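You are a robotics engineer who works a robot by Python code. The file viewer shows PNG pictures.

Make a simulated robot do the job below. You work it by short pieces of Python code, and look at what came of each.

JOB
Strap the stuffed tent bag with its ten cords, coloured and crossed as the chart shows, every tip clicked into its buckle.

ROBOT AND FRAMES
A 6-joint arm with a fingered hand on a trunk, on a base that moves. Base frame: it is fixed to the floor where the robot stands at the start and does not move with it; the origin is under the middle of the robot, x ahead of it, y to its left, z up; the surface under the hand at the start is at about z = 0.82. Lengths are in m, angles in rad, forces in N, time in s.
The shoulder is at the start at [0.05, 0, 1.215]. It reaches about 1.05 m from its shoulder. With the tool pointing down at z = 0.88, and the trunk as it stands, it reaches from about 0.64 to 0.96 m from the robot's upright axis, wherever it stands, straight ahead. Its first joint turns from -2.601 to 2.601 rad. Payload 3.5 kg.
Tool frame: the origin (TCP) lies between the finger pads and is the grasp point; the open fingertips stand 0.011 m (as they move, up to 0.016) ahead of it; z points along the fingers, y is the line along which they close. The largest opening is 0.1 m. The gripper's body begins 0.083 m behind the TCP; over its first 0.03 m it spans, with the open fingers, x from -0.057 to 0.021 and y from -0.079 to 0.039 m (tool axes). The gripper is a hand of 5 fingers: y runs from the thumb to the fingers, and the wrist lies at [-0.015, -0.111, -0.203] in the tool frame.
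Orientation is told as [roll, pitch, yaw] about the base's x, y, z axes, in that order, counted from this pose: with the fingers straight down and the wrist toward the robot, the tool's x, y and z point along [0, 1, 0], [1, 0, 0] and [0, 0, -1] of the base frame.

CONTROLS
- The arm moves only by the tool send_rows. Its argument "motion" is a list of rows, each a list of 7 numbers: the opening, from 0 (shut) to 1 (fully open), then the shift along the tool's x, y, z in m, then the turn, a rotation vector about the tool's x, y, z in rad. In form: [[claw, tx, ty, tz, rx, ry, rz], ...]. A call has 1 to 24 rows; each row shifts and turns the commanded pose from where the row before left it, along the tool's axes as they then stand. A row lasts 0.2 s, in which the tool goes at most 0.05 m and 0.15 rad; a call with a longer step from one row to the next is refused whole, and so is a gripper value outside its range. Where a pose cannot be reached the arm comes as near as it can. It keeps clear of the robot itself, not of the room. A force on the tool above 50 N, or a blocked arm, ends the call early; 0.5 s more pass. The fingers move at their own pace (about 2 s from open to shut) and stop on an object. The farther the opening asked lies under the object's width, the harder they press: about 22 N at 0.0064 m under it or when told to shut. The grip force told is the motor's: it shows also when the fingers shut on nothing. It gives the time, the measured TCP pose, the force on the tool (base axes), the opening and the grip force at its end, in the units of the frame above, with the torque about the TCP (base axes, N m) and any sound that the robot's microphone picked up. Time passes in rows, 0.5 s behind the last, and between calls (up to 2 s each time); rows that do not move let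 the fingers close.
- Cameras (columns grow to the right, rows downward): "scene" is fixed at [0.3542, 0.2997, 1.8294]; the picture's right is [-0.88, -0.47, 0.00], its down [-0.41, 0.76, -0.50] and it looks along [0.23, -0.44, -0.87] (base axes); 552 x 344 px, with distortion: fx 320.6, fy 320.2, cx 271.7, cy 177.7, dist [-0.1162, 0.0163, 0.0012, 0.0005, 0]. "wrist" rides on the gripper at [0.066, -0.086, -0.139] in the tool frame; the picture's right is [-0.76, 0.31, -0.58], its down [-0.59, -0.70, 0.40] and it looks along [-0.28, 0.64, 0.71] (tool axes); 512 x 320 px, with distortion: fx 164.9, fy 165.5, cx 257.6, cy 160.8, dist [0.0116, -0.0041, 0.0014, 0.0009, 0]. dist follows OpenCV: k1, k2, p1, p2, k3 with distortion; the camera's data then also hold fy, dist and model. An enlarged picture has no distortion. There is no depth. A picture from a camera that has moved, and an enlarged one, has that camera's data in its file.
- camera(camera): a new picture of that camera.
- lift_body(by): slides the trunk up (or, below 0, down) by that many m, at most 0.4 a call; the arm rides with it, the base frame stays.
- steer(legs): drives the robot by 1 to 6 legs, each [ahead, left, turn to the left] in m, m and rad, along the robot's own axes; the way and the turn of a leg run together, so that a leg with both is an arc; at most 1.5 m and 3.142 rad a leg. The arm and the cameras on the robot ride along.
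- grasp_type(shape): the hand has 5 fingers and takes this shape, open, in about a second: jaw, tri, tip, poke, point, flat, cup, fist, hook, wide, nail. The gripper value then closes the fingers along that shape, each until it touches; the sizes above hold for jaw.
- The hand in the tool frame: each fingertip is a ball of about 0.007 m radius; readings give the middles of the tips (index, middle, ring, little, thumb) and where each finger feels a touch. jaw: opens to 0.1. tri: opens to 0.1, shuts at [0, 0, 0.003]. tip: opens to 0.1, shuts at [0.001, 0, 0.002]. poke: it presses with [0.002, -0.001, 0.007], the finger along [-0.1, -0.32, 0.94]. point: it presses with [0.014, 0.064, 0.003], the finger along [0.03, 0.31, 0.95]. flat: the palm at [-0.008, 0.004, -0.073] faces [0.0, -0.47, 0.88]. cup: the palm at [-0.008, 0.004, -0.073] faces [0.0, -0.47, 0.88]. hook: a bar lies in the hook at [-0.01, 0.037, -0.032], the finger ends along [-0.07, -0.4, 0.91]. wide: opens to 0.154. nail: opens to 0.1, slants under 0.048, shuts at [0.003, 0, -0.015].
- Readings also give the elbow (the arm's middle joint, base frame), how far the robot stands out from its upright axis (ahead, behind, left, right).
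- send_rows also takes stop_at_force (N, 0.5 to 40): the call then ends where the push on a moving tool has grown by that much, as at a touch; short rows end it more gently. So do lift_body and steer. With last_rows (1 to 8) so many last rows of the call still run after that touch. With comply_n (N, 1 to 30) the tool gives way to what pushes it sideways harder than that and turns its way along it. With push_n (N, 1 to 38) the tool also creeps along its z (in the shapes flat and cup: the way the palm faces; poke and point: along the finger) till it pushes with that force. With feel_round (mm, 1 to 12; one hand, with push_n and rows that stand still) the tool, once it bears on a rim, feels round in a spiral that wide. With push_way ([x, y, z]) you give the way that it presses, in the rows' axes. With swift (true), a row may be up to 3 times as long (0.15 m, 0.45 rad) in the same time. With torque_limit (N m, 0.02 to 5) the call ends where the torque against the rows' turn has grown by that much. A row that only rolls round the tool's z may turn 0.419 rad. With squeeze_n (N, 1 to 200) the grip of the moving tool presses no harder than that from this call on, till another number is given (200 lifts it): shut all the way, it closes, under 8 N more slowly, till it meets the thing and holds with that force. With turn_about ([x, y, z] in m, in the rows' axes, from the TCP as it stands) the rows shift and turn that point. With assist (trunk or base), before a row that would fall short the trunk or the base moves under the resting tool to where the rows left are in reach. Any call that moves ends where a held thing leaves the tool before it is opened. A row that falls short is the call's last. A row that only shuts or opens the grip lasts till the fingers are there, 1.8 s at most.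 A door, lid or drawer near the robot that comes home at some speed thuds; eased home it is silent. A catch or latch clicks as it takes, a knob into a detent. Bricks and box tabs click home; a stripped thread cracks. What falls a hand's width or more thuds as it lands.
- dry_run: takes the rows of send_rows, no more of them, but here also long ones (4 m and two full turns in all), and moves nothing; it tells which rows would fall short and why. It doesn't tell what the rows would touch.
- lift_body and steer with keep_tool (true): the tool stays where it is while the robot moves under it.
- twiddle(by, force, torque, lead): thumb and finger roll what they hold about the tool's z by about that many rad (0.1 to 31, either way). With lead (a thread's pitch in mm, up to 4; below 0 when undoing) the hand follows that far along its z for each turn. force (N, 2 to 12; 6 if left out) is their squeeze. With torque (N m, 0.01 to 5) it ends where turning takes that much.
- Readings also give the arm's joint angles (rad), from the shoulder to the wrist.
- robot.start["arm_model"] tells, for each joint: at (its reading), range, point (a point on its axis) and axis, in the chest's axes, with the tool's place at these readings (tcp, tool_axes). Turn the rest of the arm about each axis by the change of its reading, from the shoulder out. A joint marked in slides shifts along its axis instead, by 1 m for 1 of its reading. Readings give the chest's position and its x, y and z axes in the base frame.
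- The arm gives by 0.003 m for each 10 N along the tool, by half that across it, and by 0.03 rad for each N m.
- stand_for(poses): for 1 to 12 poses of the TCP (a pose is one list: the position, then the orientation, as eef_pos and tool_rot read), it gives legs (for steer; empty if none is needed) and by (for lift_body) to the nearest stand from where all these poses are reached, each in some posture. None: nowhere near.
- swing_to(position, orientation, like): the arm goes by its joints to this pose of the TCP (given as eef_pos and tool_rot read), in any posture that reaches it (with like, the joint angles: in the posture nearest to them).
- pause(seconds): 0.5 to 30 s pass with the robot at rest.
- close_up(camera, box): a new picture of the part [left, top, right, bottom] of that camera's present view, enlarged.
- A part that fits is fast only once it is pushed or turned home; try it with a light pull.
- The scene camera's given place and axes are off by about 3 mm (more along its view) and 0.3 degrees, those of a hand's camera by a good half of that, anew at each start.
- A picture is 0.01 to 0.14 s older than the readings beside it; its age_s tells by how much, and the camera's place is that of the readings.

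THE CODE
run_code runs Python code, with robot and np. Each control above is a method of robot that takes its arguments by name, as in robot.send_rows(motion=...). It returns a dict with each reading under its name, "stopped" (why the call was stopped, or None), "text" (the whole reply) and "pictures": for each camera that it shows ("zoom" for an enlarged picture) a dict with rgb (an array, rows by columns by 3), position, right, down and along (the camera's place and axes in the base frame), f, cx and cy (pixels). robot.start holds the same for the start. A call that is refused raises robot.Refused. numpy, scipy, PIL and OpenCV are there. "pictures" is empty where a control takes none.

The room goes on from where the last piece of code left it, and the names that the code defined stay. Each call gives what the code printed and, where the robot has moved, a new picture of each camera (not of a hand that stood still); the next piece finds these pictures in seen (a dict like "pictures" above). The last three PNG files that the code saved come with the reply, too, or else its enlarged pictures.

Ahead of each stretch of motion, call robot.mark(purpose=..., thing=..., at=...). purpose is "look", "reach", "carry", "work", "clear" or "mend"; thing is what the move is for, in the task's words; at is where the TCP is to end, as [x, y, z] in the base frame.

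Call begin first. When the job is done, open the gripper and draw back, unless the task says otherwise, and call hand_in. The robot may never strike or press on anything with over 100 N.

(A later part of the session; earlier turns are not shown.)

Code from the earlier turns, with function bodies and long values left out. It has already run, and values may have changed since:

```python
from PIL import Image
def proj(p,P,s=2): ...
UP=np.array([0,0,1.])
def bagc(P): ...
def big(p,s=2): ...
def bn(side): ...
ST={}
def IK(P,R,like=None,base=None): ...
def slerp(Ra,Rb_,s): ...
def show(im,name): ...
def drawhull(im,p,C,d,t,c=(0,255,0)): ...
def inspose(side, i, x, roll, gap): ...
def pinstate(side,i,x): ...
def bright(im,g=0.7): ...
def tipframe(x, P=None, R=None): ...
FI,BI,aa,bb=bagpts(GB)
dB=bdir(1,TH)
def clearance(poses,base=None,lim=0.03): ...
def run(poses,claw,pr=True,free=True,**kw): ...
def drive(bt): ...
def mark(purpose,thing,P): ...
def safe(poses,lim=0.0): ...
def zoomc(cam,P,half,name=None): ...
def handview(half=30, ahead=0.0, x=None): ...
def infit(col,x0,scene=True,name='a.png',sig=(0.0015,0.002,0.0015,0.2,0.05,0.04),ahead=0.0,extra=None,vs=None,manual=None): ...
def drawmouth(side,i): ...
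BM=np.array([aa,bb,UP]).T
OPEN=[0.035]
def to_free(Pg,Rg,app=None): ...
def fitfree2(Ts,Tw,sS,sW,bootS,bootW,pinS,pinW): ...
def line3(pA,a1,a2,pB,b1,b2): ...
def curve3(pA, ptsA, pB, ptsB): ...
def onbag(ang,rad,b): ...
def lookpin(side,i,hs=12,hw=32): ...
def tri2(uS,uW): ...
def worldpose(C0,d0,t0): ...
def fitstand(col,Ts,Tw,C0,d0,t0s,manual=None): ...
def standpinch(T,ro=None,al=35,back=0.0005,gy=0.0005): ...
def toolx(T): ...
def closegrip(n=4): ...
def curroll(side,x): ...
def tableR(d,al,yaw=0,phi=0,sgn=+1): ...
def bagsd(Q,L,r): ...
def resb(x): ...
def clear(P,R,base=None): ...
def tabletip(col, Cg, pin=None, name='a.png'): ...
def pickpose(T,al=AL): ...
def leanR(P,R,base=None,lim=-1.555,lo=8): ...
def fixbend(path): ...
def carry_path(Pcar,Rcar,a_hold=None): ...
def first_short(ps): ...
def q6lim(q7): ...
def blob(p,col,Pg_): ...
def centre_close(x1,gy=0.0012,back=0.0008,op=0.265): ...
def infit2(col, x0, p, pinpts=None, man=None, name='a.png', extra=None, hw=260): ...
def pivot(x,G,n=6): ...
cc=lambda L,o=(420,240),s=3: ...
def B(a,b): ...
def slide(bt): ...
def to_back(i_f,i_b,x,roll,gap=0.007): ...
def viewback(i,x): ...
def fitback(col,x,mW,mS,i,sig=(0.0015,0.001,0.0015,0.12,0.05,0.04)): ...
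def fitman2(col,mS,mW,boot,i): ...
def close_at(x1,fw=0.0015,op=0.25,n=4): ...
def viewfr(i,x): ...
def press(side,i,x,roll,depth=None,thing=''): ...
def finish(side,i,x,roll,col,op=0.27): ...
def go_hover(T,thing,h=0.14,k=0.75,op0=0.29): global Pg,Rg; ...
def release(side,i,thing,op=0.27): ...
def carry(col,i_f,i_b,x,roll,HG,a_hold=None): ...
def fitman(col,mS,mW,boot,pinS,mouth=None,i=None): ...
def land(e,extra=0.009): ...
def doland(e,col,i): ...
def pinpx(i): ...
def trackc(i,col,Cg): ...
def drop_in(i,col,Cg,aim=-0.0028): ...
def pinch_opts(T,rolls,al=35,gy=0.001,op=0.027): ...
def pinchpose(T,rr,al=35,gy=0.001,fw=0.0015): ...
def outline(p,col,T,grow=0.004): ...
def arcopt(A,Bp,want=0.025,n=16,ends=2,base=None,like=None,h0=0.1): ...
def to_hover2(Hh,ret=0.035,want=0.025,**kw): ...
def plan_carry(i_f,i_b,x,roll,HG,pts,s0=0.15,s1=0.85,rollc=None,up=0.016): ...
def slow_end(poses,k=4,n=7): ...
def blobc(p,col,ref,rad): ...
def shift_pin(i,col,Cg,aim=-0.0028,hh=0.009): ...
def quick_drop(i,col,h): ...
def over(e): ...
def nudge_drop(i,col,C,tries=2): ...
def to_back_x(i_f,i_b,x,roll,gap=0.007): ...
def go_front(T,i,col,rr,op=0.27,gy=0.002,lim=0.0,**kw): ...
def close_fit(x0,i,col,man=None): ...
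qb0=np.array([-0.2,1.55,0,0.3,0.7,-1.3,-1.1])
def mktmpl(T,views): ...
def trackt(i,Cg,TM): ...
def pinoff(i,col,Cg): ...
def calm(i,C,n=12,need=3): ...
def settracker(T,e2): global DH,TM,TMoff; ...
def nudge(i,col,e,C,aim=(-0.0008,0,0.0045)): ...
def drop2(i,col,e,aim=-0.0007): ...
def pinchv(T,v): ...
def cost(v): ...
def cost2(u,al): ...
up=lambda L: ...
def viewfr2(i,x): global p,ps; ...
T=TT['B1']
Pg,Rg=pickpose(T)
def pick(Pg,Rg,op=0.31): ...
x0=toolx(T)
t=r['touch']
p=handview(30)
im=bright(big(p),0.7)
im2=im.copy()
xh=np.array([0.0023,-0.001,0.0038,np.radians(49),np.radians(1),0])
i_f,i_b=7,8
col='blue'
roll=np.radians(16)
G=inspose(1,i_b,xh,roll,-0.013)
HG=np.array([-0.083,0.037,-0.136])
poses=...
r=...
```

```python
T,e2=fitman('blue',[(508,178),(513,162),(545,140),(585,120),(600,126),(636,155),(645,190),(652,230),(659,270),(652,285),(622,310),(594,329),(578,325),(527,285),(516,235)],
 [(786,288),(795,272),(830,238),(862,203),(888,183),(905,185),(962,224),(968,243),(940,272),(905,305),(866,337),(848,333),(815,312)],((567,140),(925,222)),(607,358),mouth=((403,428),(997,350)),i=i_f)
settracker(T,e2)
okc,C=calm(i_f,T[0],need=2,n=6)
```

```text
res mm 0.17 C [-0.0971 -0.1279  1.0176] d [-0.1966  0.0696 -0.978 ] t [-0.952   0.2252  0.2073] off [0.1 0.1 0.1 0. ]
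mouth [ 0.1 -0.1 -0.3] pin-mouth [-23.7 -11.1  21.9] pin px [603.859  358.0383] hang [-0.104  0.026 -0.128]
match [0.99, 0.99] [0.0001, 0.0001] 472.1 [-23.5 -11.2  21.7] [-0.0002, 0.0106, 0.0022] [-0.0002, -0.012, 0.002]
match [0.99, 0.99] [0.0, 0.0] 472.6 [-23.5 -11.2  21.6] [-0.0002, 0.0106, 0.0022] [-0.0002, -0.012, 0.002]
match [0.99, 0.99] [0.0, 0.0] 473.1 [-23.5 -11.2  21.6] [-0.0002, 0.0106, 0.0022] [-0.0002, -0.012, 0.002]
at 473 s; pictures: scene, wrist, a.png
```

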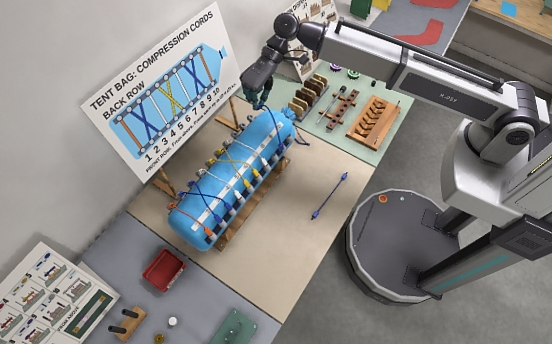

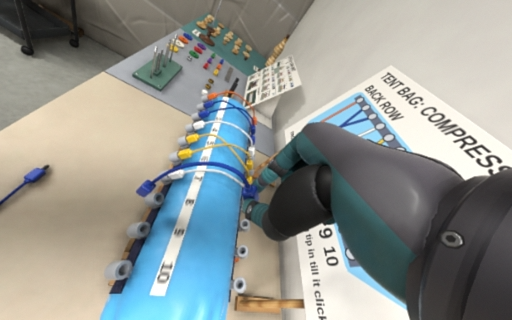

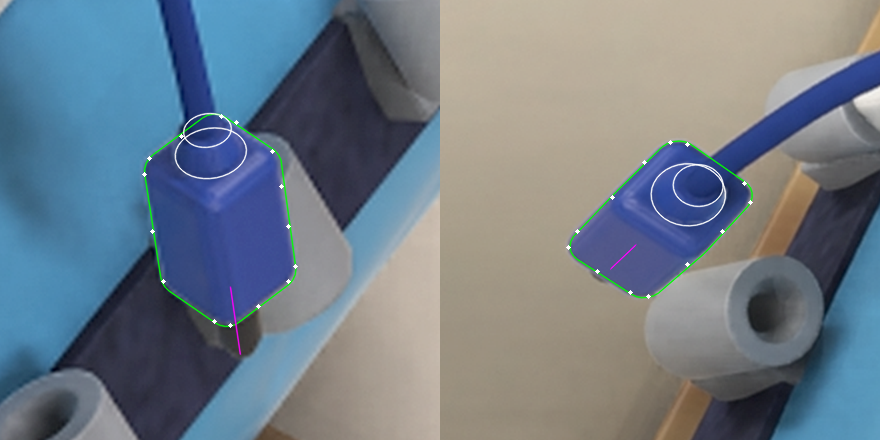

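```python
def nudge(i,col,e,C,aim=(-0.0008,0,0.005)):
    P0,Rc=ST['cmd']; dv=BM@(np.array(aim)-e); L=np.linalg.norm(dv); n=4 if L<0.008 else 7 if L<0.02 else 9
    mark('carry','free %s pin into the funnel of front buckle %d'%(col,i+1),P0+dv-UP*0.014)
    run([(P0+dv*(1-np.cos(np.pi*s))/2,Rc) for s in np.linspace(0,1,n+1)[1:]],0,free=False); return C+dv
def seat(i,col,C,tries=2):
    for k in range(tries+1):
        e,C=pinoff(i,col,C)
        if abs(e[1])<0.0025 and -0.0035<e[0]<0.0015 and 0.002<e[2]<0.008: drop2(i,col,e); return True
        if k==tries: return False
        C=nudge(i,col,e,C); okc,C=calm(i,C,need=2,n=10)
        if not okc: return False
try: print(seat(i_f,col,C,tries=2))
except Exception as ex: print(ex)
Ts,Tw=lookpin(-1,i_f,hs=14,hw=36)
```

```text
match [0.99, 0.99] [0.0, 0.0] pin-mouth [-23.5 -11.2  21.6]
t 475.1 P [ 0.0238 -0.1402  1.1052] F [ 0.3 -0.4  0.6] ff 22.3 q [ 0.208  0.735 -1.351 -1.094] err [-0.5  0.4 -0.2] 0.004 touch [True, False, False, False, True] []
match [0.74, 0.82] [0.0002, 0.0002] 475.8 [-0.8 -2.5  5.3] [-0.0002, 0.0106, 0.0022] [-0.0002, -0.012, 0.002]
match [0.77, 0.75] [0.0002, 0.0002] 477.1 [ 0.7 -1.6  4.3] [-0.0002, 0.0106, 0.0022] [-0.0002, -0.012, 0.002]
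match [0.78, 0.77] [0.0002, 0.0002] 477.7 [ 0.7 -1.7  4.3] [-0.0002, 0.0106, 0.0022] [-0.0002, -0.012, 0.002]
match [0.78, 0.77] [0.0002, 0.0002] 478.2 [ 0.7 -1.7  4.3] [-0.0002, 0.0106, 0.0022] [-0.0002, -0.012, 0.002]
match [0.78, 0.77] [0.0002, 0.0002] pin-mouth [ 0.7 -1.7  4.3]
t 479.4 P [ 0.0262 -0.1373  1.0925] F [ 0.2 -0.8  0. ] ff 22.0 q [ 0.208  0.738 -1.335 -1.107] err [0.  1.6 0.9] 0.004 touch [True, False, False, False, True] []
True
at 480 s; pictures: scene, wrist, a.png
```

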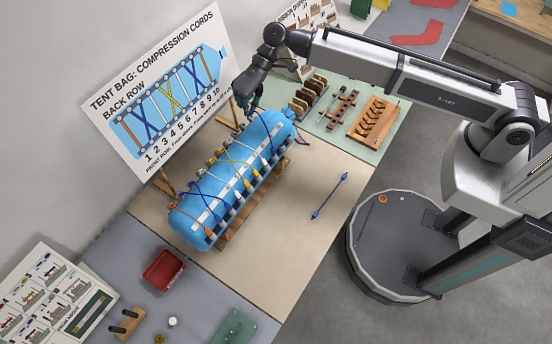

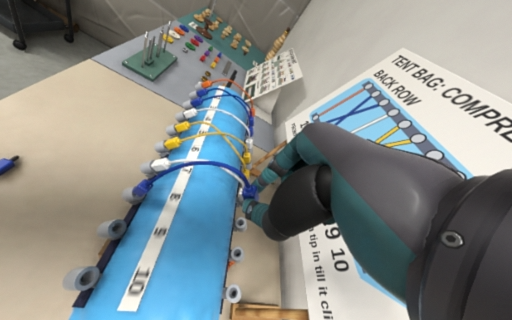

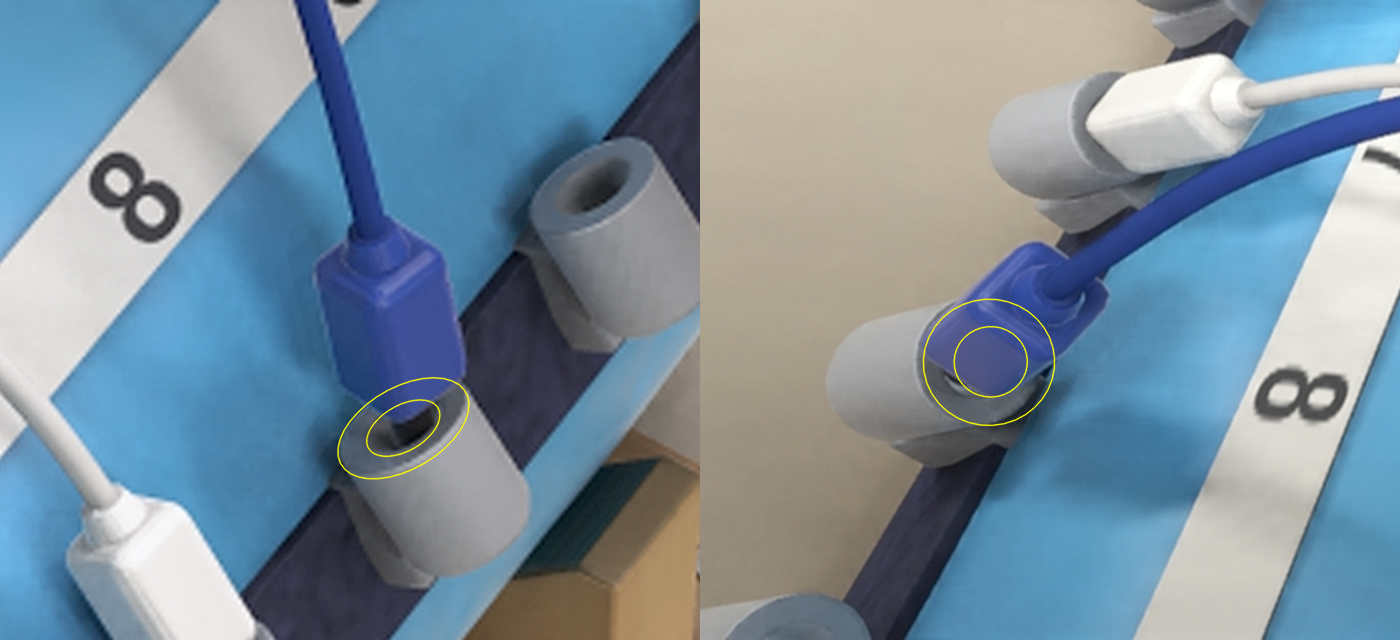

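```python
try: e,C=pinoff(i_f,col,FI[i_f]+UP*0.021+aa*0.004)
except Exception as ex: print(ex)
poses=to_back(i_f,i_b,xh,roll)
if safe(poses,0):
    mark('carry','blue tip to back buckle 9',poses[-1][0]); r=run(poses,0)
    Ts,Tw=lookpin(-1,i_f,hs=14,hw=40); Image.open('a.png').save('b.png'); viewback(i_b,xh)
```

```text
match [0.79, 0.78] [0.0006, 0.0006] pin-mouth [-2.  -0.3 -3.8]
chord [np.float64(0.127), np.float64(0.125), np.float64(0.123), np.float64(0.122), np.float64(0.123), np.float64(0.125), np.float64(0.126)]
n 7 bad [] min [ 1.526  0.212  0.746 -1.378 -1.143] max [ 1.645  0.262  0.787 -1.34  -1.112] maxstep 0.02
clear {'bag': (14, 'ttip', 6), 'buckle': (24, 'itip', 6)}
t 481.3 P [ 0.0674 -0.163   1.0016] F [ 0.3  0.3 -0.7] ff 21.7 q [ 0.264  0.787 -1.375 -1.148] err [ 1.6 -2.1 -1.1] 0.005 touch [True, False, False, False, True] []
287 173; 371 170; [-6.3  0.4 -0.8] [0.0009, 0.0074, 0.0015] [0.0014, -0.0076, 0.0021]
at 481 s; pictures: scene, wrist, b.png, a.png
```

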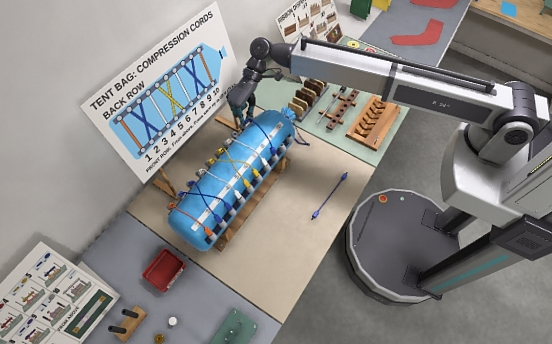

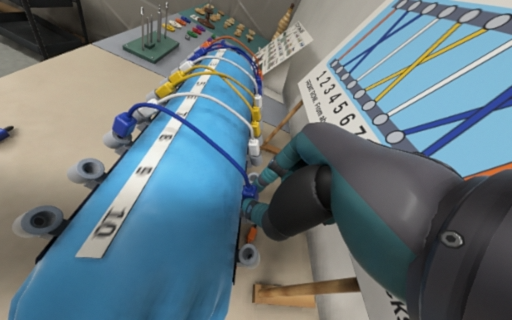

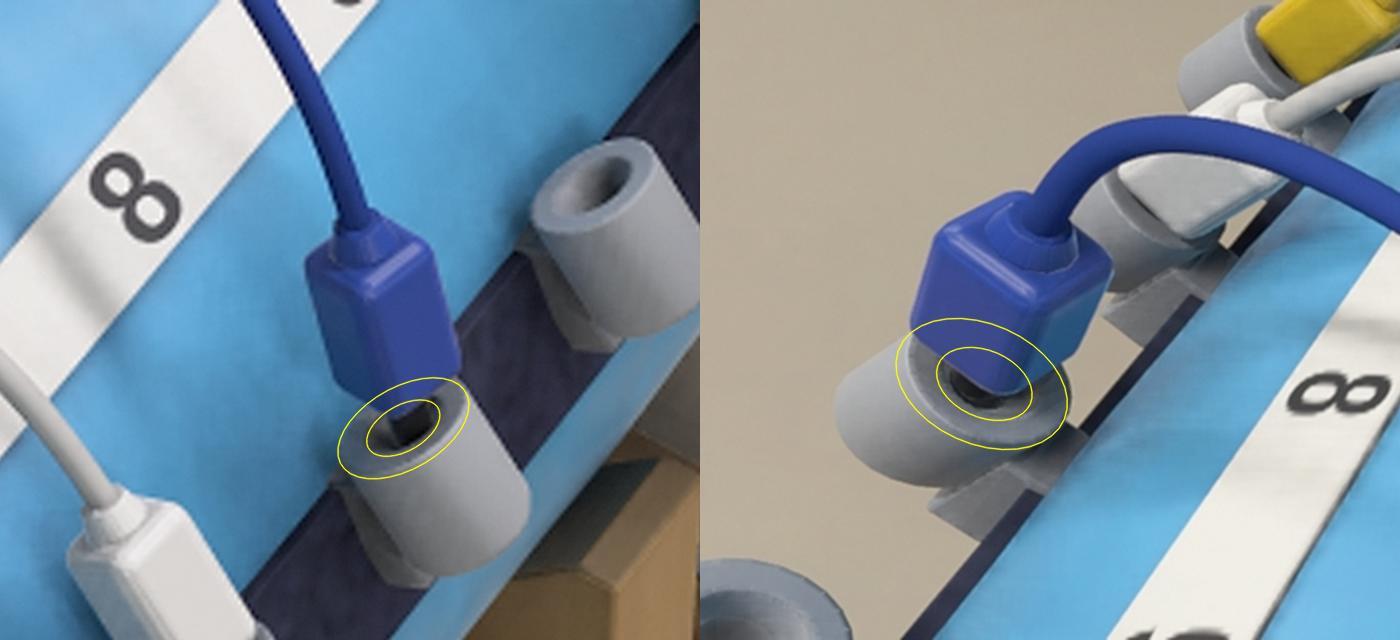

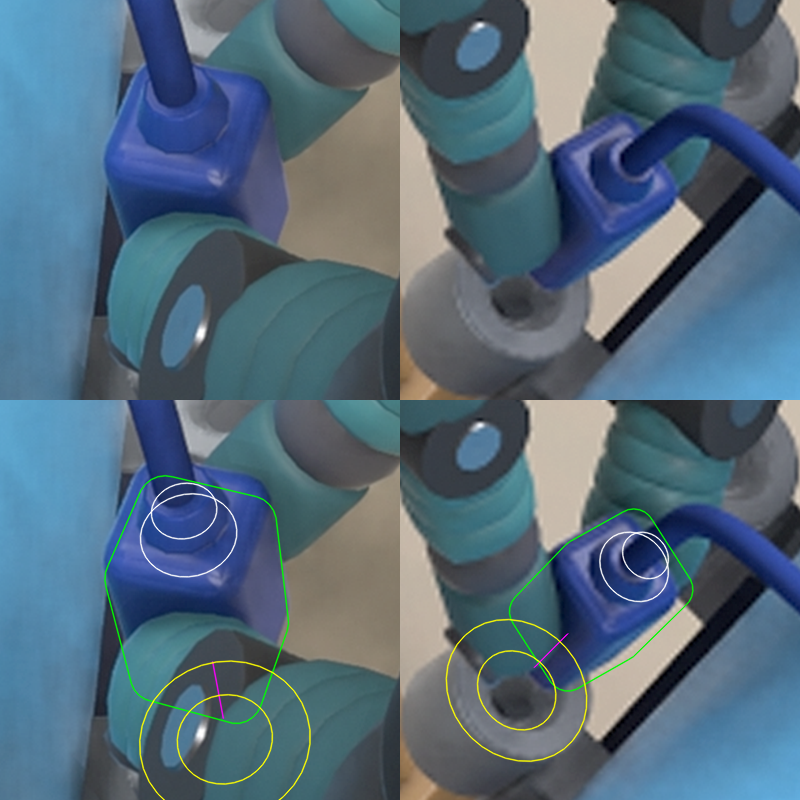

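```python
xh[1]=-0.0002; OPEN[0]=0.02
ok=finish(1,i_b,xh,roll,'blue',op=0.27); print(ok, ST['r']['fingertips'][0],ST['r']['fingertips'][4])
Ts,Tw=lookpin(-1,i_f,hs=14,hw=40)
```

```text
clear {'bag': (7, 'ttip', 0), 'buckle': (6, 'itip', 0)}
t 483.5 P [ 0.0755 -0.1615  0.9881] F [-7.93  0.79 18.08] ff 22.2 q [ 0.278  0.798 -1.368 -1.161] err [-3.1  0.7  8.4] 0.01 touch [True, False, False, False, True] []
pin [10.6  1.3  0.6] F [-19.6   2.1   0. ]
False [0.0007, 0.0111, 0.0032] [0.0062, -0.0105, 0.002]
at 484 s; pictures: scene, wrist, a.png
```

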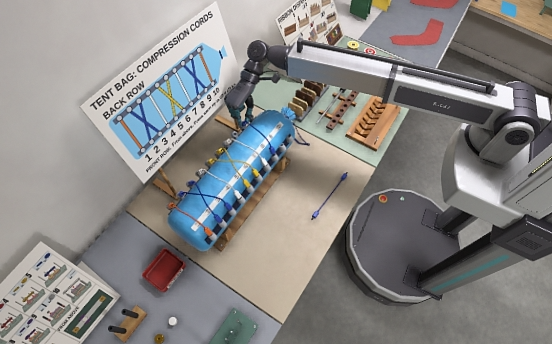

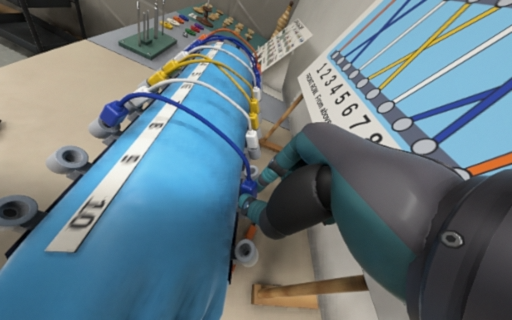

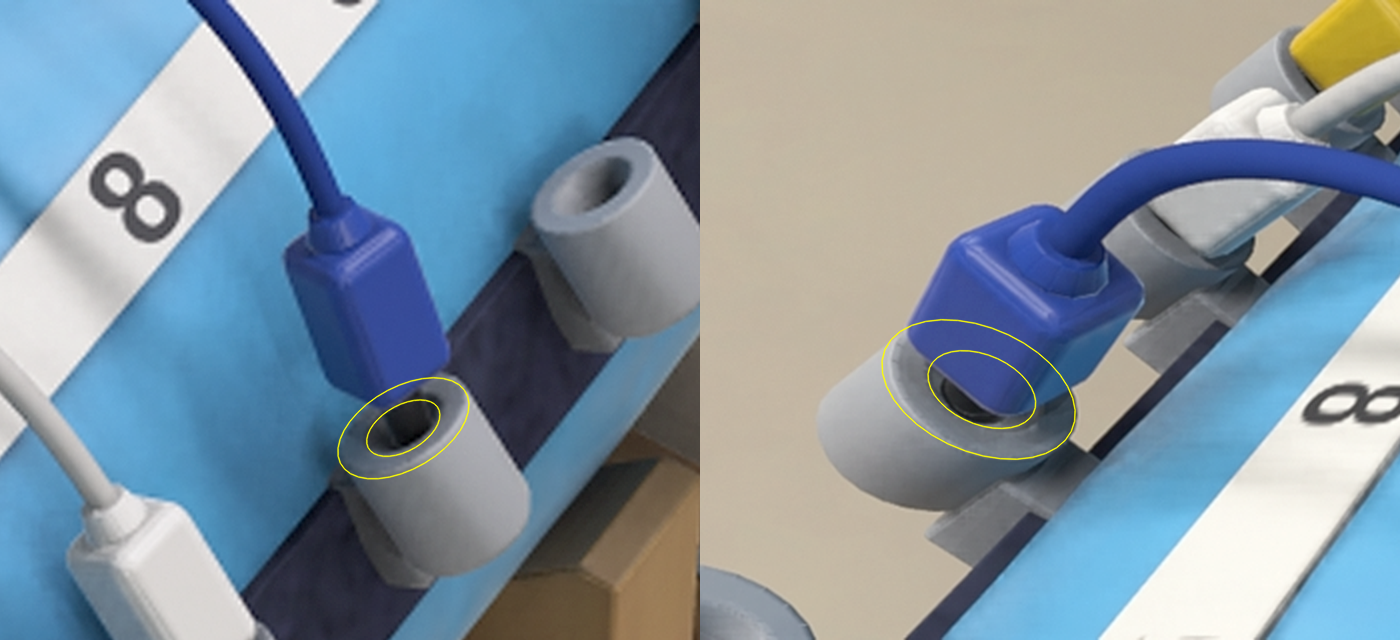

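```python
print(ST['r']['text'][:700])
viewback(i_b,xh); Image.open('a.png').save('b.png')
p=handview(50); show(bright(big(p),0.75),'a.png')
```

```text
time_s: 483.5
eef_pos: [0.7709, -0.2766, 0.9881]
tool_rot: [0.217, -0.129, 1.222]
ft_force: [-8.0, 0.2, 18.3]
mean force: [-7.93, 0.79, 18.08]
wrist_torque: [0.03, 0.1, 0.05]
gripper_width: 0.0074
finger_force: 22.2
shape: tip
fingertips: [[0.0007, 0.0111, 0.0032], [-0.0075, -0.0158, -0.0485], [-0.023, -0.0182, -0.0545], [-0.0308, -0.0167, -0.0631], [0.0062, -0.0105, 0.002]]
touch: [[0.0023, 0.0074, 0.0014], -, -, -, [0.0048, -0.0059, 0.0015]]
joint angles: [-0.113, 1.504, 0.0, 0.278, 0.798, -1.368, -1.161]
elbow: [0.6858, -0.435, 1.1724]
joints allow a turn about the tool's z of: [2.618, -0.349]
trunk travel left (down, up): [-0.71, 0.0]
robot x, y, heading: [-0.0165, -0.5102, -0.004]
stand
290 167; 366 162; [10.6  1.3  0.6] [0.0023, 0.0074, 0.0014] [0.0048, -0.0059, 0.0015]
at 484 s; pictures: b.png, a.png
```

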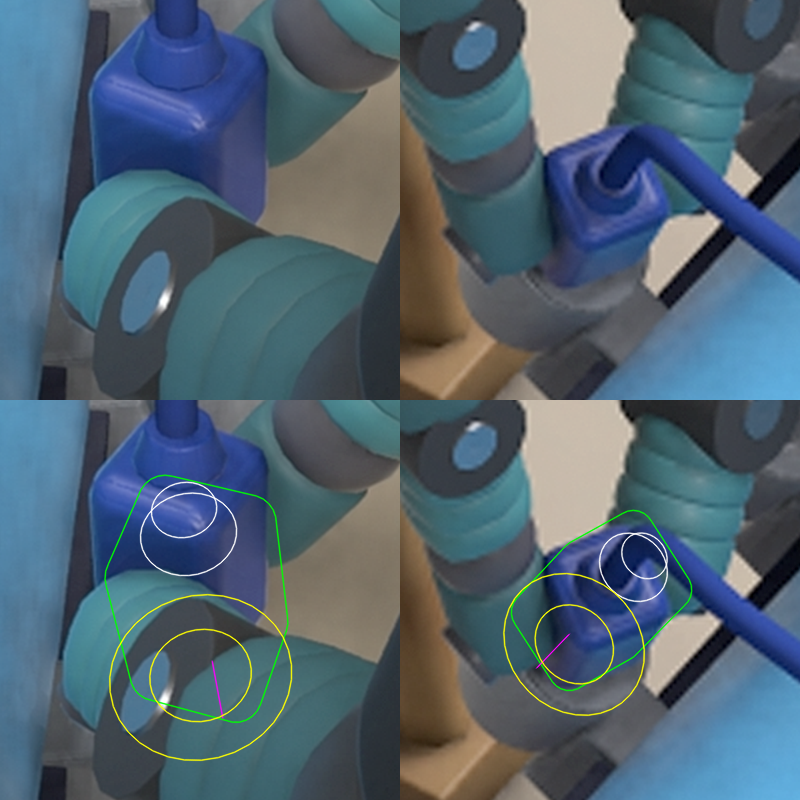

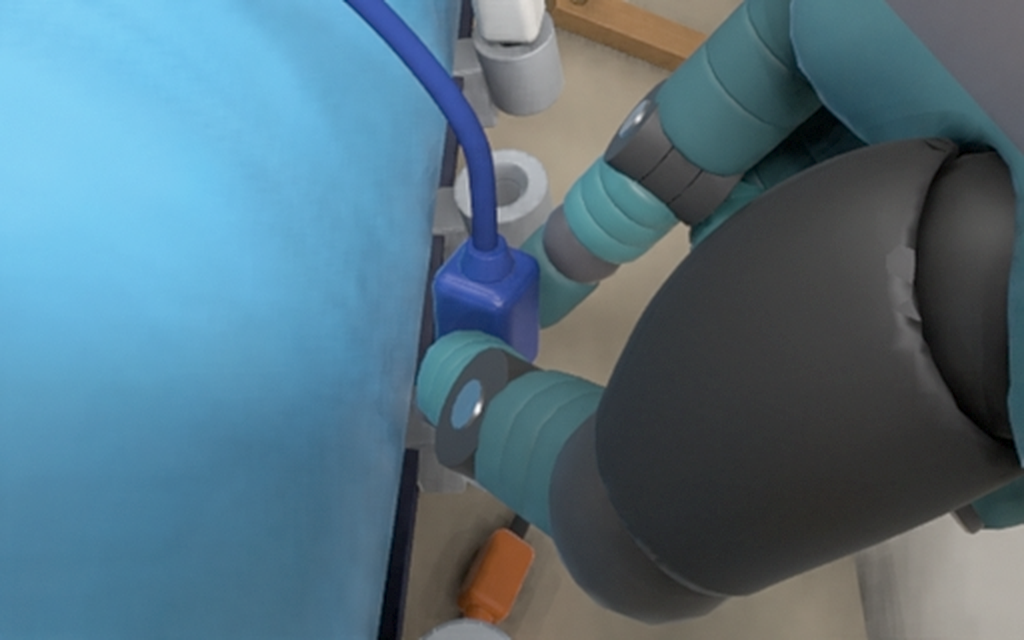

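```python
vs=ST['vs']; o=[proj(p,tipframe(xh)[0]).astype(int)-200 for p in vs]
mW=[(90,95),(97,75),(125,42),(140,30),(225,33),(255,45),(267,62),(267,110),(266,160),(264,205),(255,222),(91,140),(93,175)]
mS=[(546,158),(556,146),(590,133),(620,125),(655,175),(667,212),(660,232),(645,255),(635,267),(600,279),(565,287),(550,275)]
man=[[(u+o[0][0],v+o[0][1]) for u,v in mW],[(u-400+o[1][0],v+o[1][1]) for u,v in mS]]
xg=np.array([0.005,0.001,0.0,np.radians(58),np.radians(-8),0])
x2=infit(col,xg,vs=vs,manual=man,extra=drawmouth(1,i_b),sig=(0.004,0.001,0.004,0.3,0.2,0.15)); BB=np.array([dB,bn(1),bb]).T
print(pinstate(1,i_b,x2).round(1),tipframe(x2)[1]@BB,((tipframe(x2)[0]-BI[i_b])@BB*1000).round(1))
```

```text
fit rms 1.19 pts [(13, 0), (12, 0)] off [0.  0.  2.1 0.2]
in hand [7.1 1.6 1.7] [ 50.2 -14.1   8.3] pin [-8.1 -4.3 20. ]
[ 5.  -2.6 -3. ] [ 0.9665 -0.0976 -0.2372] [-18.7  -0.2   2.8]
at 484 s; pictures: a.png
```

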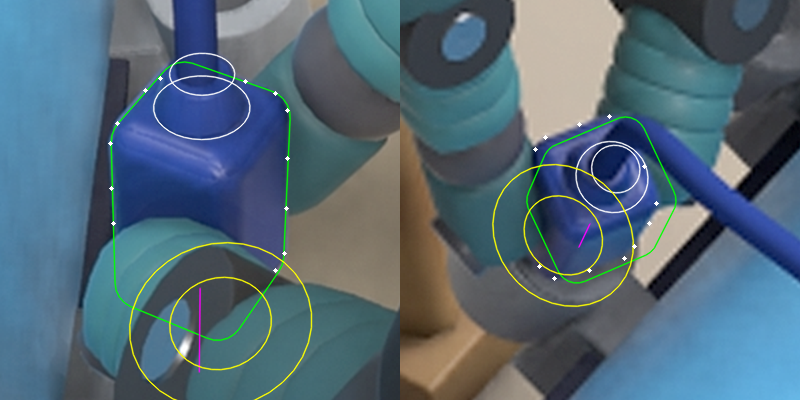

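```python
mark('mend','blue tip cocked in back buckle 9',inspose(1,i_b,xh,roll,-0.005)[0])
r=run([inspose(1,i_b,xh,roll,g) for g in(-0.014,-0.009,-0.006,-0.005,-0.005,-0.005)],0,free=False); print(r['fingertips'][0],r['fingertips'][4])
```

```text
t 484.8 P [ 0.0728 -0.1606  0.991 ] F [ 1.26 -1.52 -4.71] ff 22.5 q [ 0.269  0.789 -1.367 -1.154] err [ 1.5  1.2 -1.2] 0.003 touch [True, False, False, False, True] []
[0.0008, 0.0101, 0.0018] [0.0035, -0.0122, 0.0024]
at 485 s; pictures: scene, wrist
```

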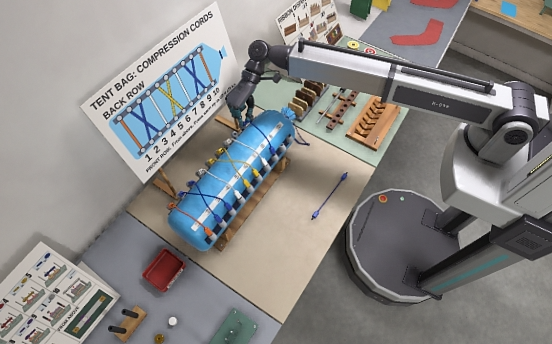

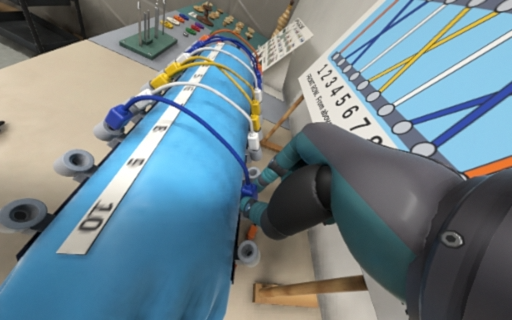

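```python
r=robot.pause(seconds=0.5); ST['r']=r; print(r['fingertips'][0],r['fingertips'][4],r['mean force']); x3=np.array([0.0042,0.0,0.0018,np.radians(50),0,0]); viewback(i_b,x3)
```

```text
[0.0008, 0.0101, 0.0018] [0.0041, -0.012, 0.0016] [1.3, -1.73, -3.44]
287 149; 357 155; [ 4.  -0.1  1.3] [0.0012, 0.0067, 0.0022] [0.0027, -0.0069, 0.0018]
at 485 s; pictures: scene, wrist, a.png
```

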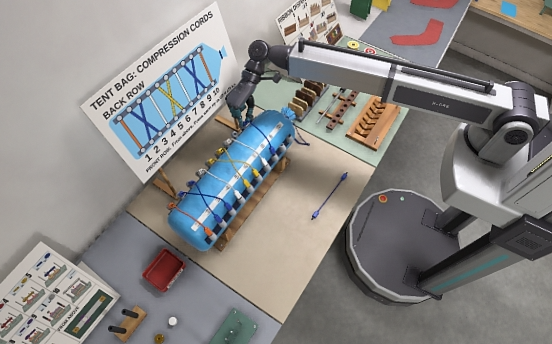

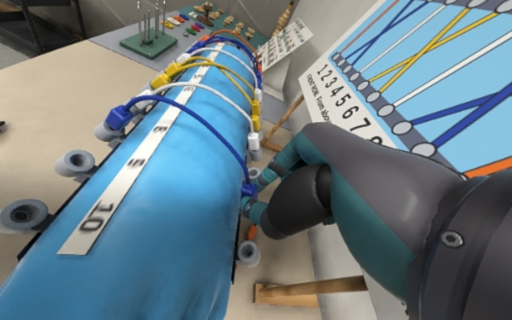

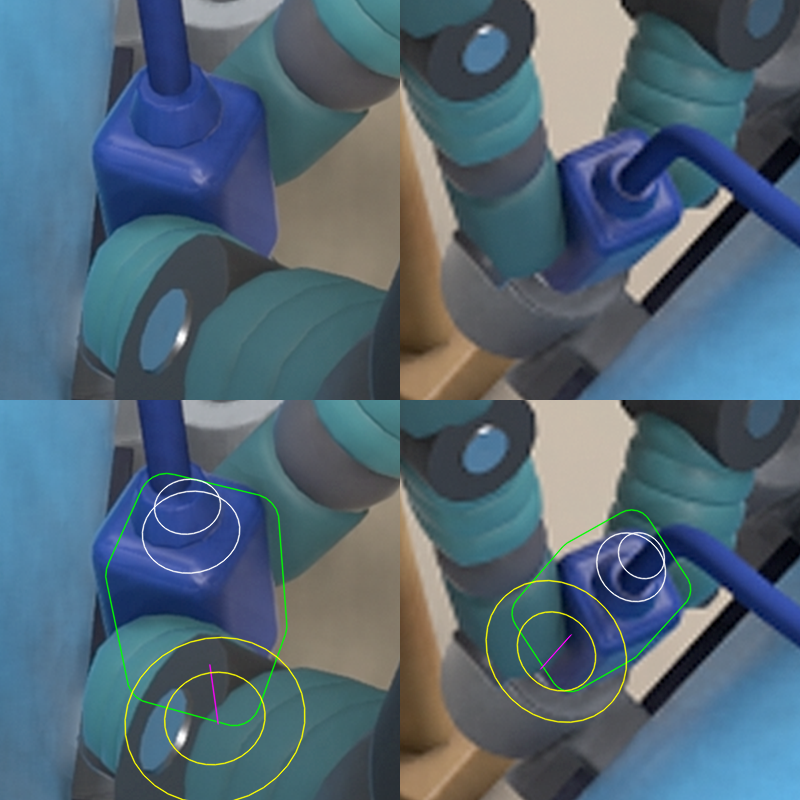

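```python
vs=ST['vs']; o=[proj(p,tipframe(x3)[0]).astype(int)-200 for p in vs]
mW=[(93,152),(98,135),(120,98),(138,78),(205,70),(240,80),(260,95),(267,130),(273,180),(277,225),(273,252),(97,190),(104,228)]
mS=[(562,165),(570,152),(600,138),(632,128),(648,140),(672,185),(681,215),(670,237),(640,260),(610,277),(572,290),(553,283)]
man=[[(u+o[0][0],v+o[0][1]) for u,v in mW],[(u-400+o[1][0],v+o[1][1]) for u,v in mS]]
x2=infit(col,np.array([0.005,0.0,0.0025,np.radians(48),np.radians(-7),0]),vs=vs,manual=man,extra=drawmouth(1,i_b),sig=(0.004,0.001,0.004,0.3,0.2,0.15))
print(pinstate(1,i_b,x2).round(1),tipframe(x2)[1]@BB,((tipframe(x2)[0]-BI[i_b])@BB*1000).round(1),np.degrees(curroll(1,x2)))
p=zoomc('scene',BI[i_b],7); im=bright(big(p),0.65); drawmouth(1,i_b)(im,p); show(im,'b.png')
```

```text
fit rms 0.58 pts [(13, 0), (12, 0)] off [0.  0.  0.3 0.1]
in hand [4.9 0.3 3. ] [46.2 -9.2  3.1] pin [-11.8  -3.6  20.5]
[ 4.  -0.8 -2.2] [ 0.9833 -0.0043 -0.1821] [-20.1  -0.7   2.2] 18.99194412757424
at 485 s; pictures: a.png, b.png
```

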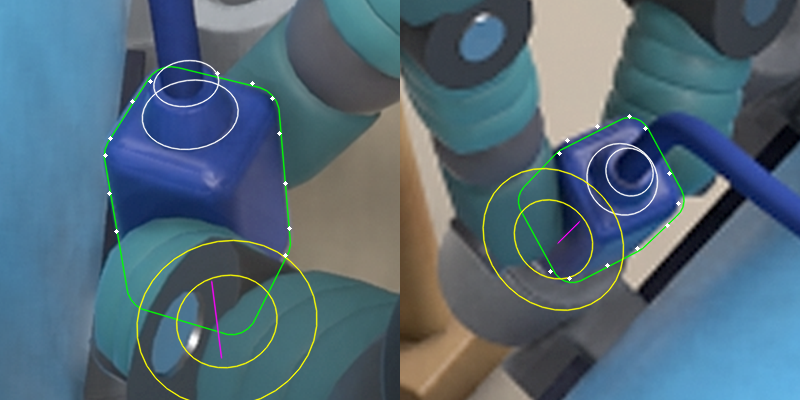

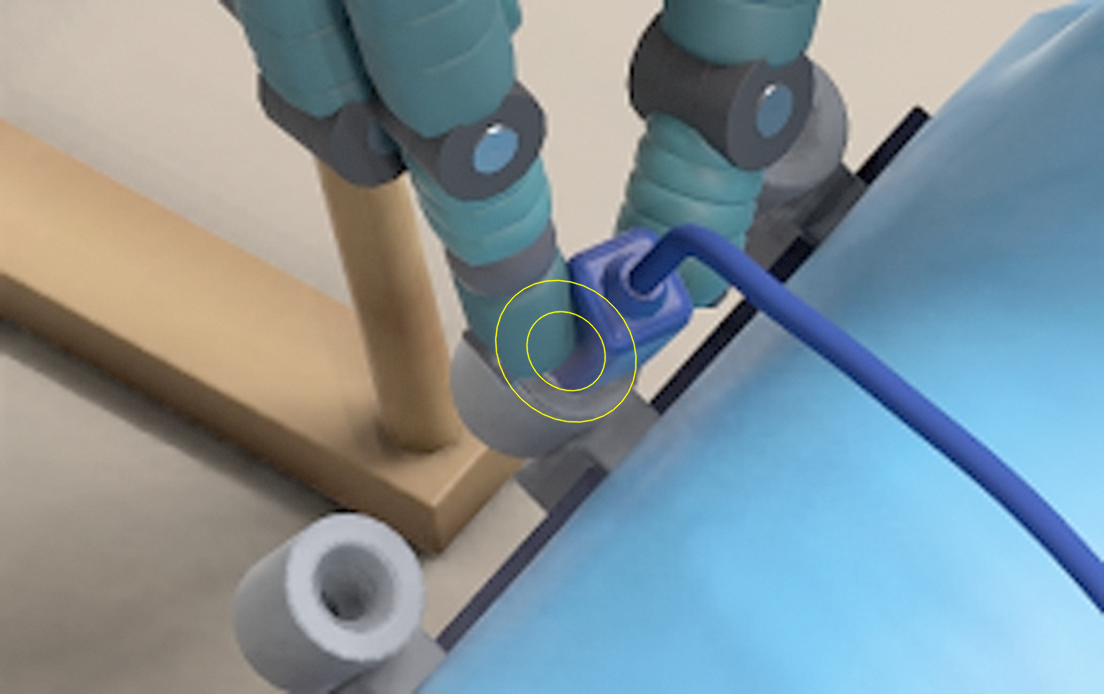

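```python
P0,Rc=ST['cmd']; ps_=[(P0-dB*s-bb*y,Rc) for s,y in((0.0005,0.0012),(0.002,0.002),(0.004,0.002),(0.005,0.002),(0.005,0.002),(0.005,0.002))]
r=run(ps_,0,free=False); print(r['fingertips'][0],r['fingertips'][4])
```

```text
t 486.6 P [ 0.0676 -0.1624  0.9954] F [-0.09 -0.1   0.59] ff 21.6 q [ 0.265  0.789 -1.374 -1.15 ] err [-1.1  1.6 -1.2] 0.003 touch [True, False, False, False, True] []
[0.0008, 0.0101, 0.0018] [0.0059, -0.0121, 0.0018]
at 487 s; pictures: scene, wrist
```

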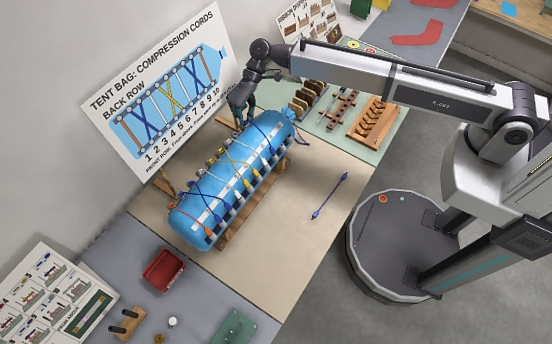

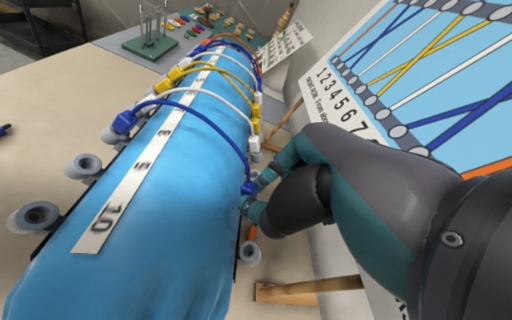

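```python
r=robot.pause(seconds=0.5); ST['r']=r; print(r['fingertips'][0],r['fingertips'][4],r['mean force']); x3=np.array([0.004,0.0,0.0025,np.radians(47),np.radians(-3),0.03]); viewback(i_b,x3)
```

```text
[0.0008, 0.0101, 0.0018] [0.0059, -0.0121, 0.0018] [0.3, 0.15, 0.28]
285 152; 369 145; [-1.8 -1.8 -2. ] [0.0019, 0.0075, 0.002] [0.0046, -0.0073, 0.0021]
at 487 s; pictures: scene, wrist, a.png
```

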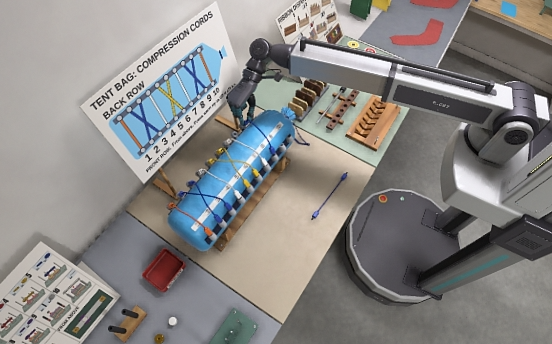

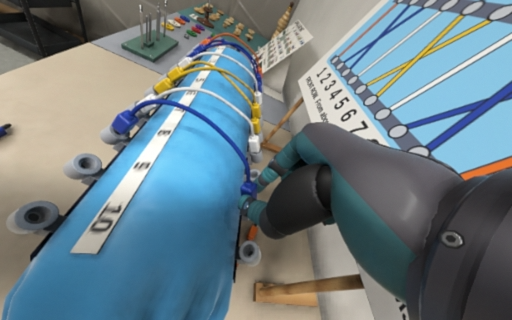

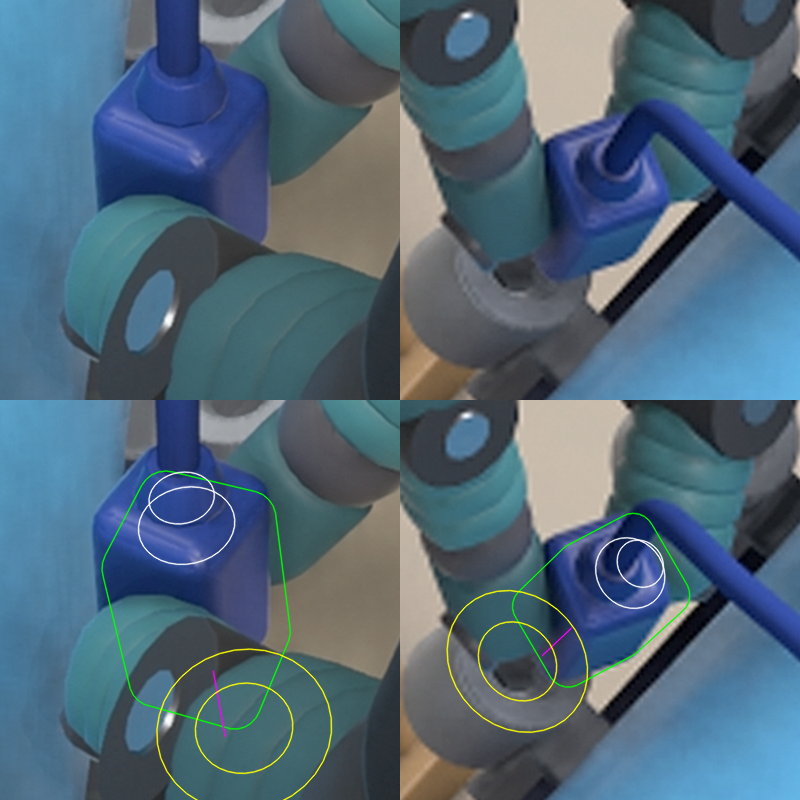

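```python
for k in range(8):
    r=robot.pause(seconds=0.6); ST['r']=r; print(r['time_s'],r['fingertips'][0],r['fingertips'][4],r['mean force'])
viewback(i_b,x3)
```

```text
487.7 [0.0008, 0.0101, 0.0018] [0.0073, -0.0104, 0.0027] [0.3, 0.34, 0.14]
488.5 [0.0008, 0.0101, 0.0018] [0.0087, -0.0114, 0.0018] [0.2, 0.13, -0.23]
489.1 [0.0011, 0.0104, 0.0031] [0.009, -0.0097, 0.0021] [-0.18, 0.25, -0.01]
489.7 [0.0011, 0.0104, 0.0031] [0.009, -0.0097, 0.0021] [-0.33, -0.16, 0.16]
490.3 [0.0011, 0.0104, 0.0031] [0.0084, -0.0105, 0.0017] [-0.34, -0.13, -0.14]
490.9 [0.0011, 0.0104, 0.0031] [0.0084, -0.0105, 0.0017] [0.27, -0.05, -0.32]
491.5 [0.0011, 0.0104, 0.0031] [0.0084, -0.0105, 0.0017] [-0.07, -0.16, -0.02]
492.1 [0.0011, 0.0104, 0.0031] [0.0063, -0.0113, 0.0025] [0.27, 0.09, 0.1]
285 152; 369 145; [-1.8 -1.8 -2. ] [0.0023, 0.0078, 0.0026] [0.0053, -0.0066, 0.002]
at 492 s; pictures: scene, wrist, a.png
```

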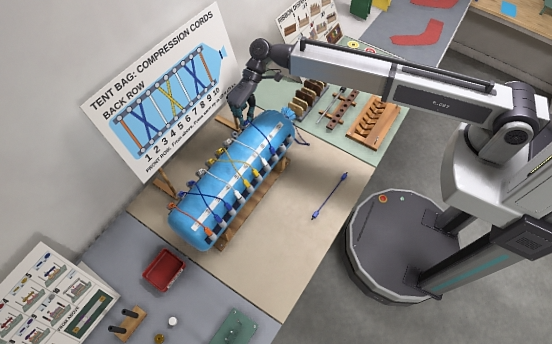

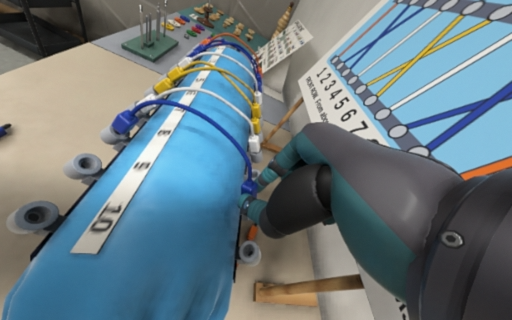

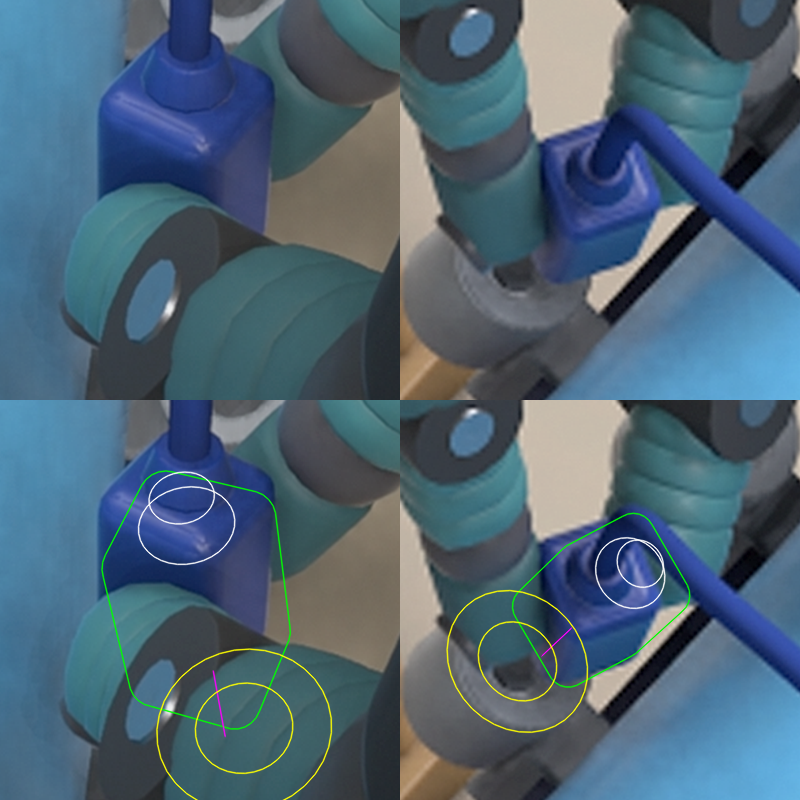

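```python
P0,Rc=ST['cmd']; G=(P0-dB*0.004+bb*0.001,Rc)
r=run([(P0-dB*0.002,Rc)]+[G]*6,0,free=False,squeeze_n=6); print(r['fingertips'][0],r['fingertips'][4],r['touch'])
for k in range(3):
    r=robot.pause(seconds=0.5); ST['r']=r; print(r['time_s'],r['fingertips'][0],r['fingertips'][4],r['finger_force'])
viewback(i_b,x3)
```

```text
t 493.6 P [ 0.0665 -0.1616  0.9998] F [-0.2  -0.1  -0.37] ff 6.1 q [ 0.264  0.789 -1.375 -1.145] err [-0.3  1.3 -0.2] 0.003 touch [True, False, False, False, True] []
[0.0011, 0.0124, 0.003] [0.0036, -0.0118, 0.0021] [[0.0021, 0.0076, 0.0033], None, None, None, [0.0025, -0.0058, 0.0033]]
494.3 [0.0011, 0.0124, 0.003] [0.0034, -0.012, 0.002] 6.2
494.8 [0.0011, 0.0124, 0.003] [0.0034, -0.012, 0.002] 6.7
495.3 [0.0011, 0.0124, 0.003] [0.0034, -0.012, 0.002] 6.4
285 152; 369 157; [-6.2 -0.5 -1.2] [0.0017, 0.007, 0.0024] [0.0031, -0.0078, 0.0038]
at 495 s; pictures: scene, wrist, a.png
```

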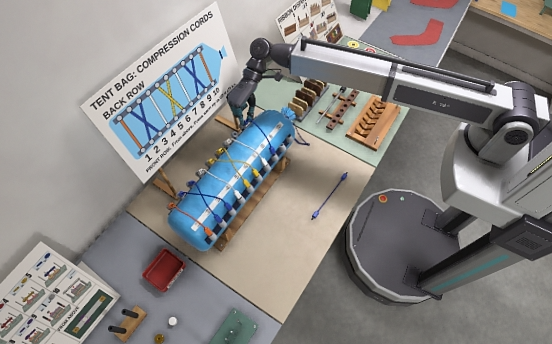

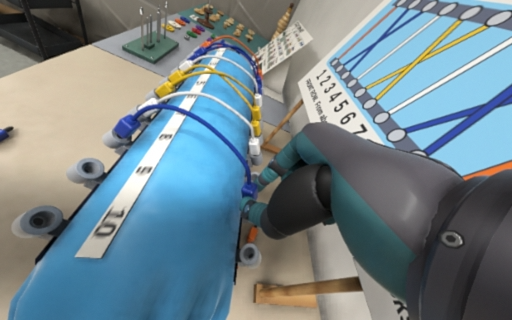

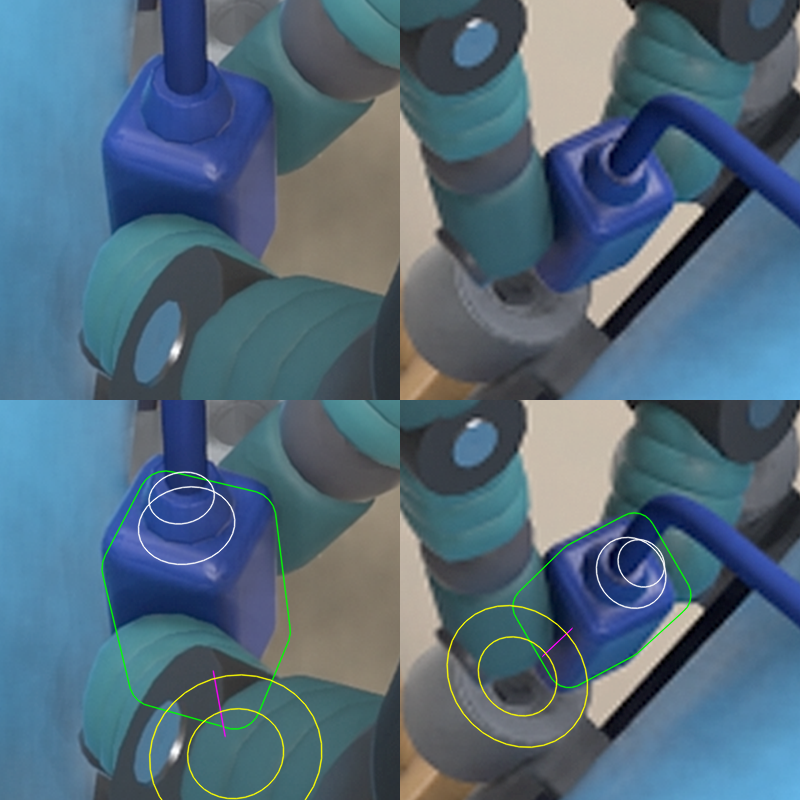

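```python
vs=ST['vs']; o=[proj(p,tipframe(x3)[0]).astype(int)-200 for p in vs]
mW=[(103,148),(106,135),(125,105),(145,72),(215,70),(250,80),(272,95),(274,130),(275,180),(274,230),(266,258),(107,190),(111,222)]
mS=[(548,158),(556,146),(590,130),(622,118),(640,130),(662,170),(673,205),(662,228),(635,255),(600,275),(560,292),(540,283)]
man=[[(u+o[0][0],v+o[0][1]) for u,v in mW],[(u-400+o[1][0],v+o[1][1]) for u,v in mS]]
x2=infit(col,np.array([0.004,0.0,0.002,np.radians(52),np.radians(-5),0]),vs=vs,manual=man,extra=drawmouth(1,i_b),sig=(0.004,0.0008,0.004,0.3,0.15,0.15))
print(pinstate(1,i_b,x2).round(1),tipframe(x2)[1]@BB,((tipframe(x2)[0]-BI[i_b])@BB*1000).round(1),np.degrees(curroll(1,x2)))
print(((ST['cmd'][0]-ST['P'])@BB*1000).round(1))
```

```text
fit rms 0.83 pts [(13, 0), (12, 0)] off [0.  0.  1.2 0.2]
in hand [4.8 0.7 2.9] [49.7 -5.6  1.6] pin [-11.   -1.7  21.5]
[-6.5 -2.5 -1.1] [ 0.9932 -0.0461 -0.1068] [-30.8  -1.4   1.6] 17.566141420982273
[ 0.   0.4 -1.3]
at 495 s; pictures: a.png
```

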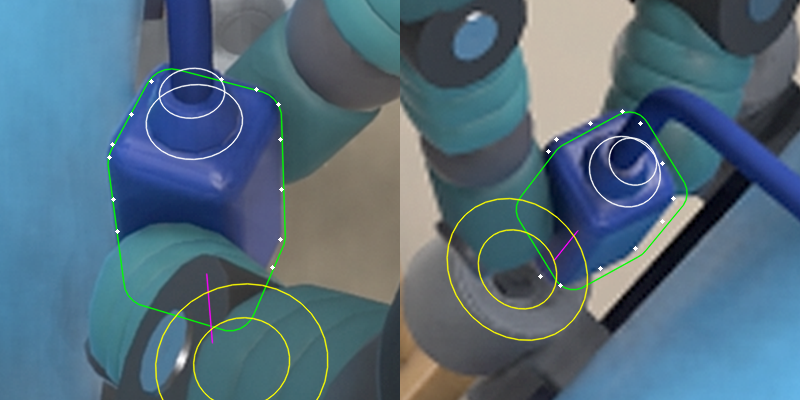

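```python
ST['cmd']=(ST['cmd'][0]+bb*0.0013,ST['cmd'][1]); xh=x2.copy(); xh[5]=0.0
G0=inspose(1,i_b,xh,roll,0.0055); poses=[((ST['cmd'][0]+G0[0])/2,slerp(ST['cmd'][1],G0[1],0.5)),G0]+[inspose(1,i_b,xh,roll,g) for g in(0.003,0,-0.0025,-0.005,-0.007,-0.0085,-0.0085)]
mark('work','press blue tip into back buckle 9',inspose(1,i_b,xh,roll,-0.0125)[0])
r=run(poses,0,free=False,stop_at_force=5); print(pinstate(1,i_b,xh).round(1),np.array(r.get('mean force',r['ft_force']))@BB,r['fingertips'][0],r['fingertips'][4]); viewback(i_b,xh)
```

```text
t 497.4 P [ 0.0729 -0.1643  0.991 ] F [-0.2 -1.   0.3] ff 5.9 q [ 0.269  0.888 -1.375 -1.267] err [-2.4 -1.   3.3] 0.004 touch [True, False, False, False, True] ["stopped in row 8: the force on the tool changed by as much as was asked; the commanded pose now lies on the row's line, as far along as the tool got"]
[ 4.5 -0.4 -1.3] [-0.3099  0.0632 -1.0149] [0.001, 0.0107, 0.0029] [0.005, -0.0124, 0.003]
279 143; 373 147; [ 4.5 -0.4 -1.3] [0.0023, 0.0059, 0.0027] [0.004, -0.007, 0.0031]
at 497 s; pictures: scene, wrist, a.png
```

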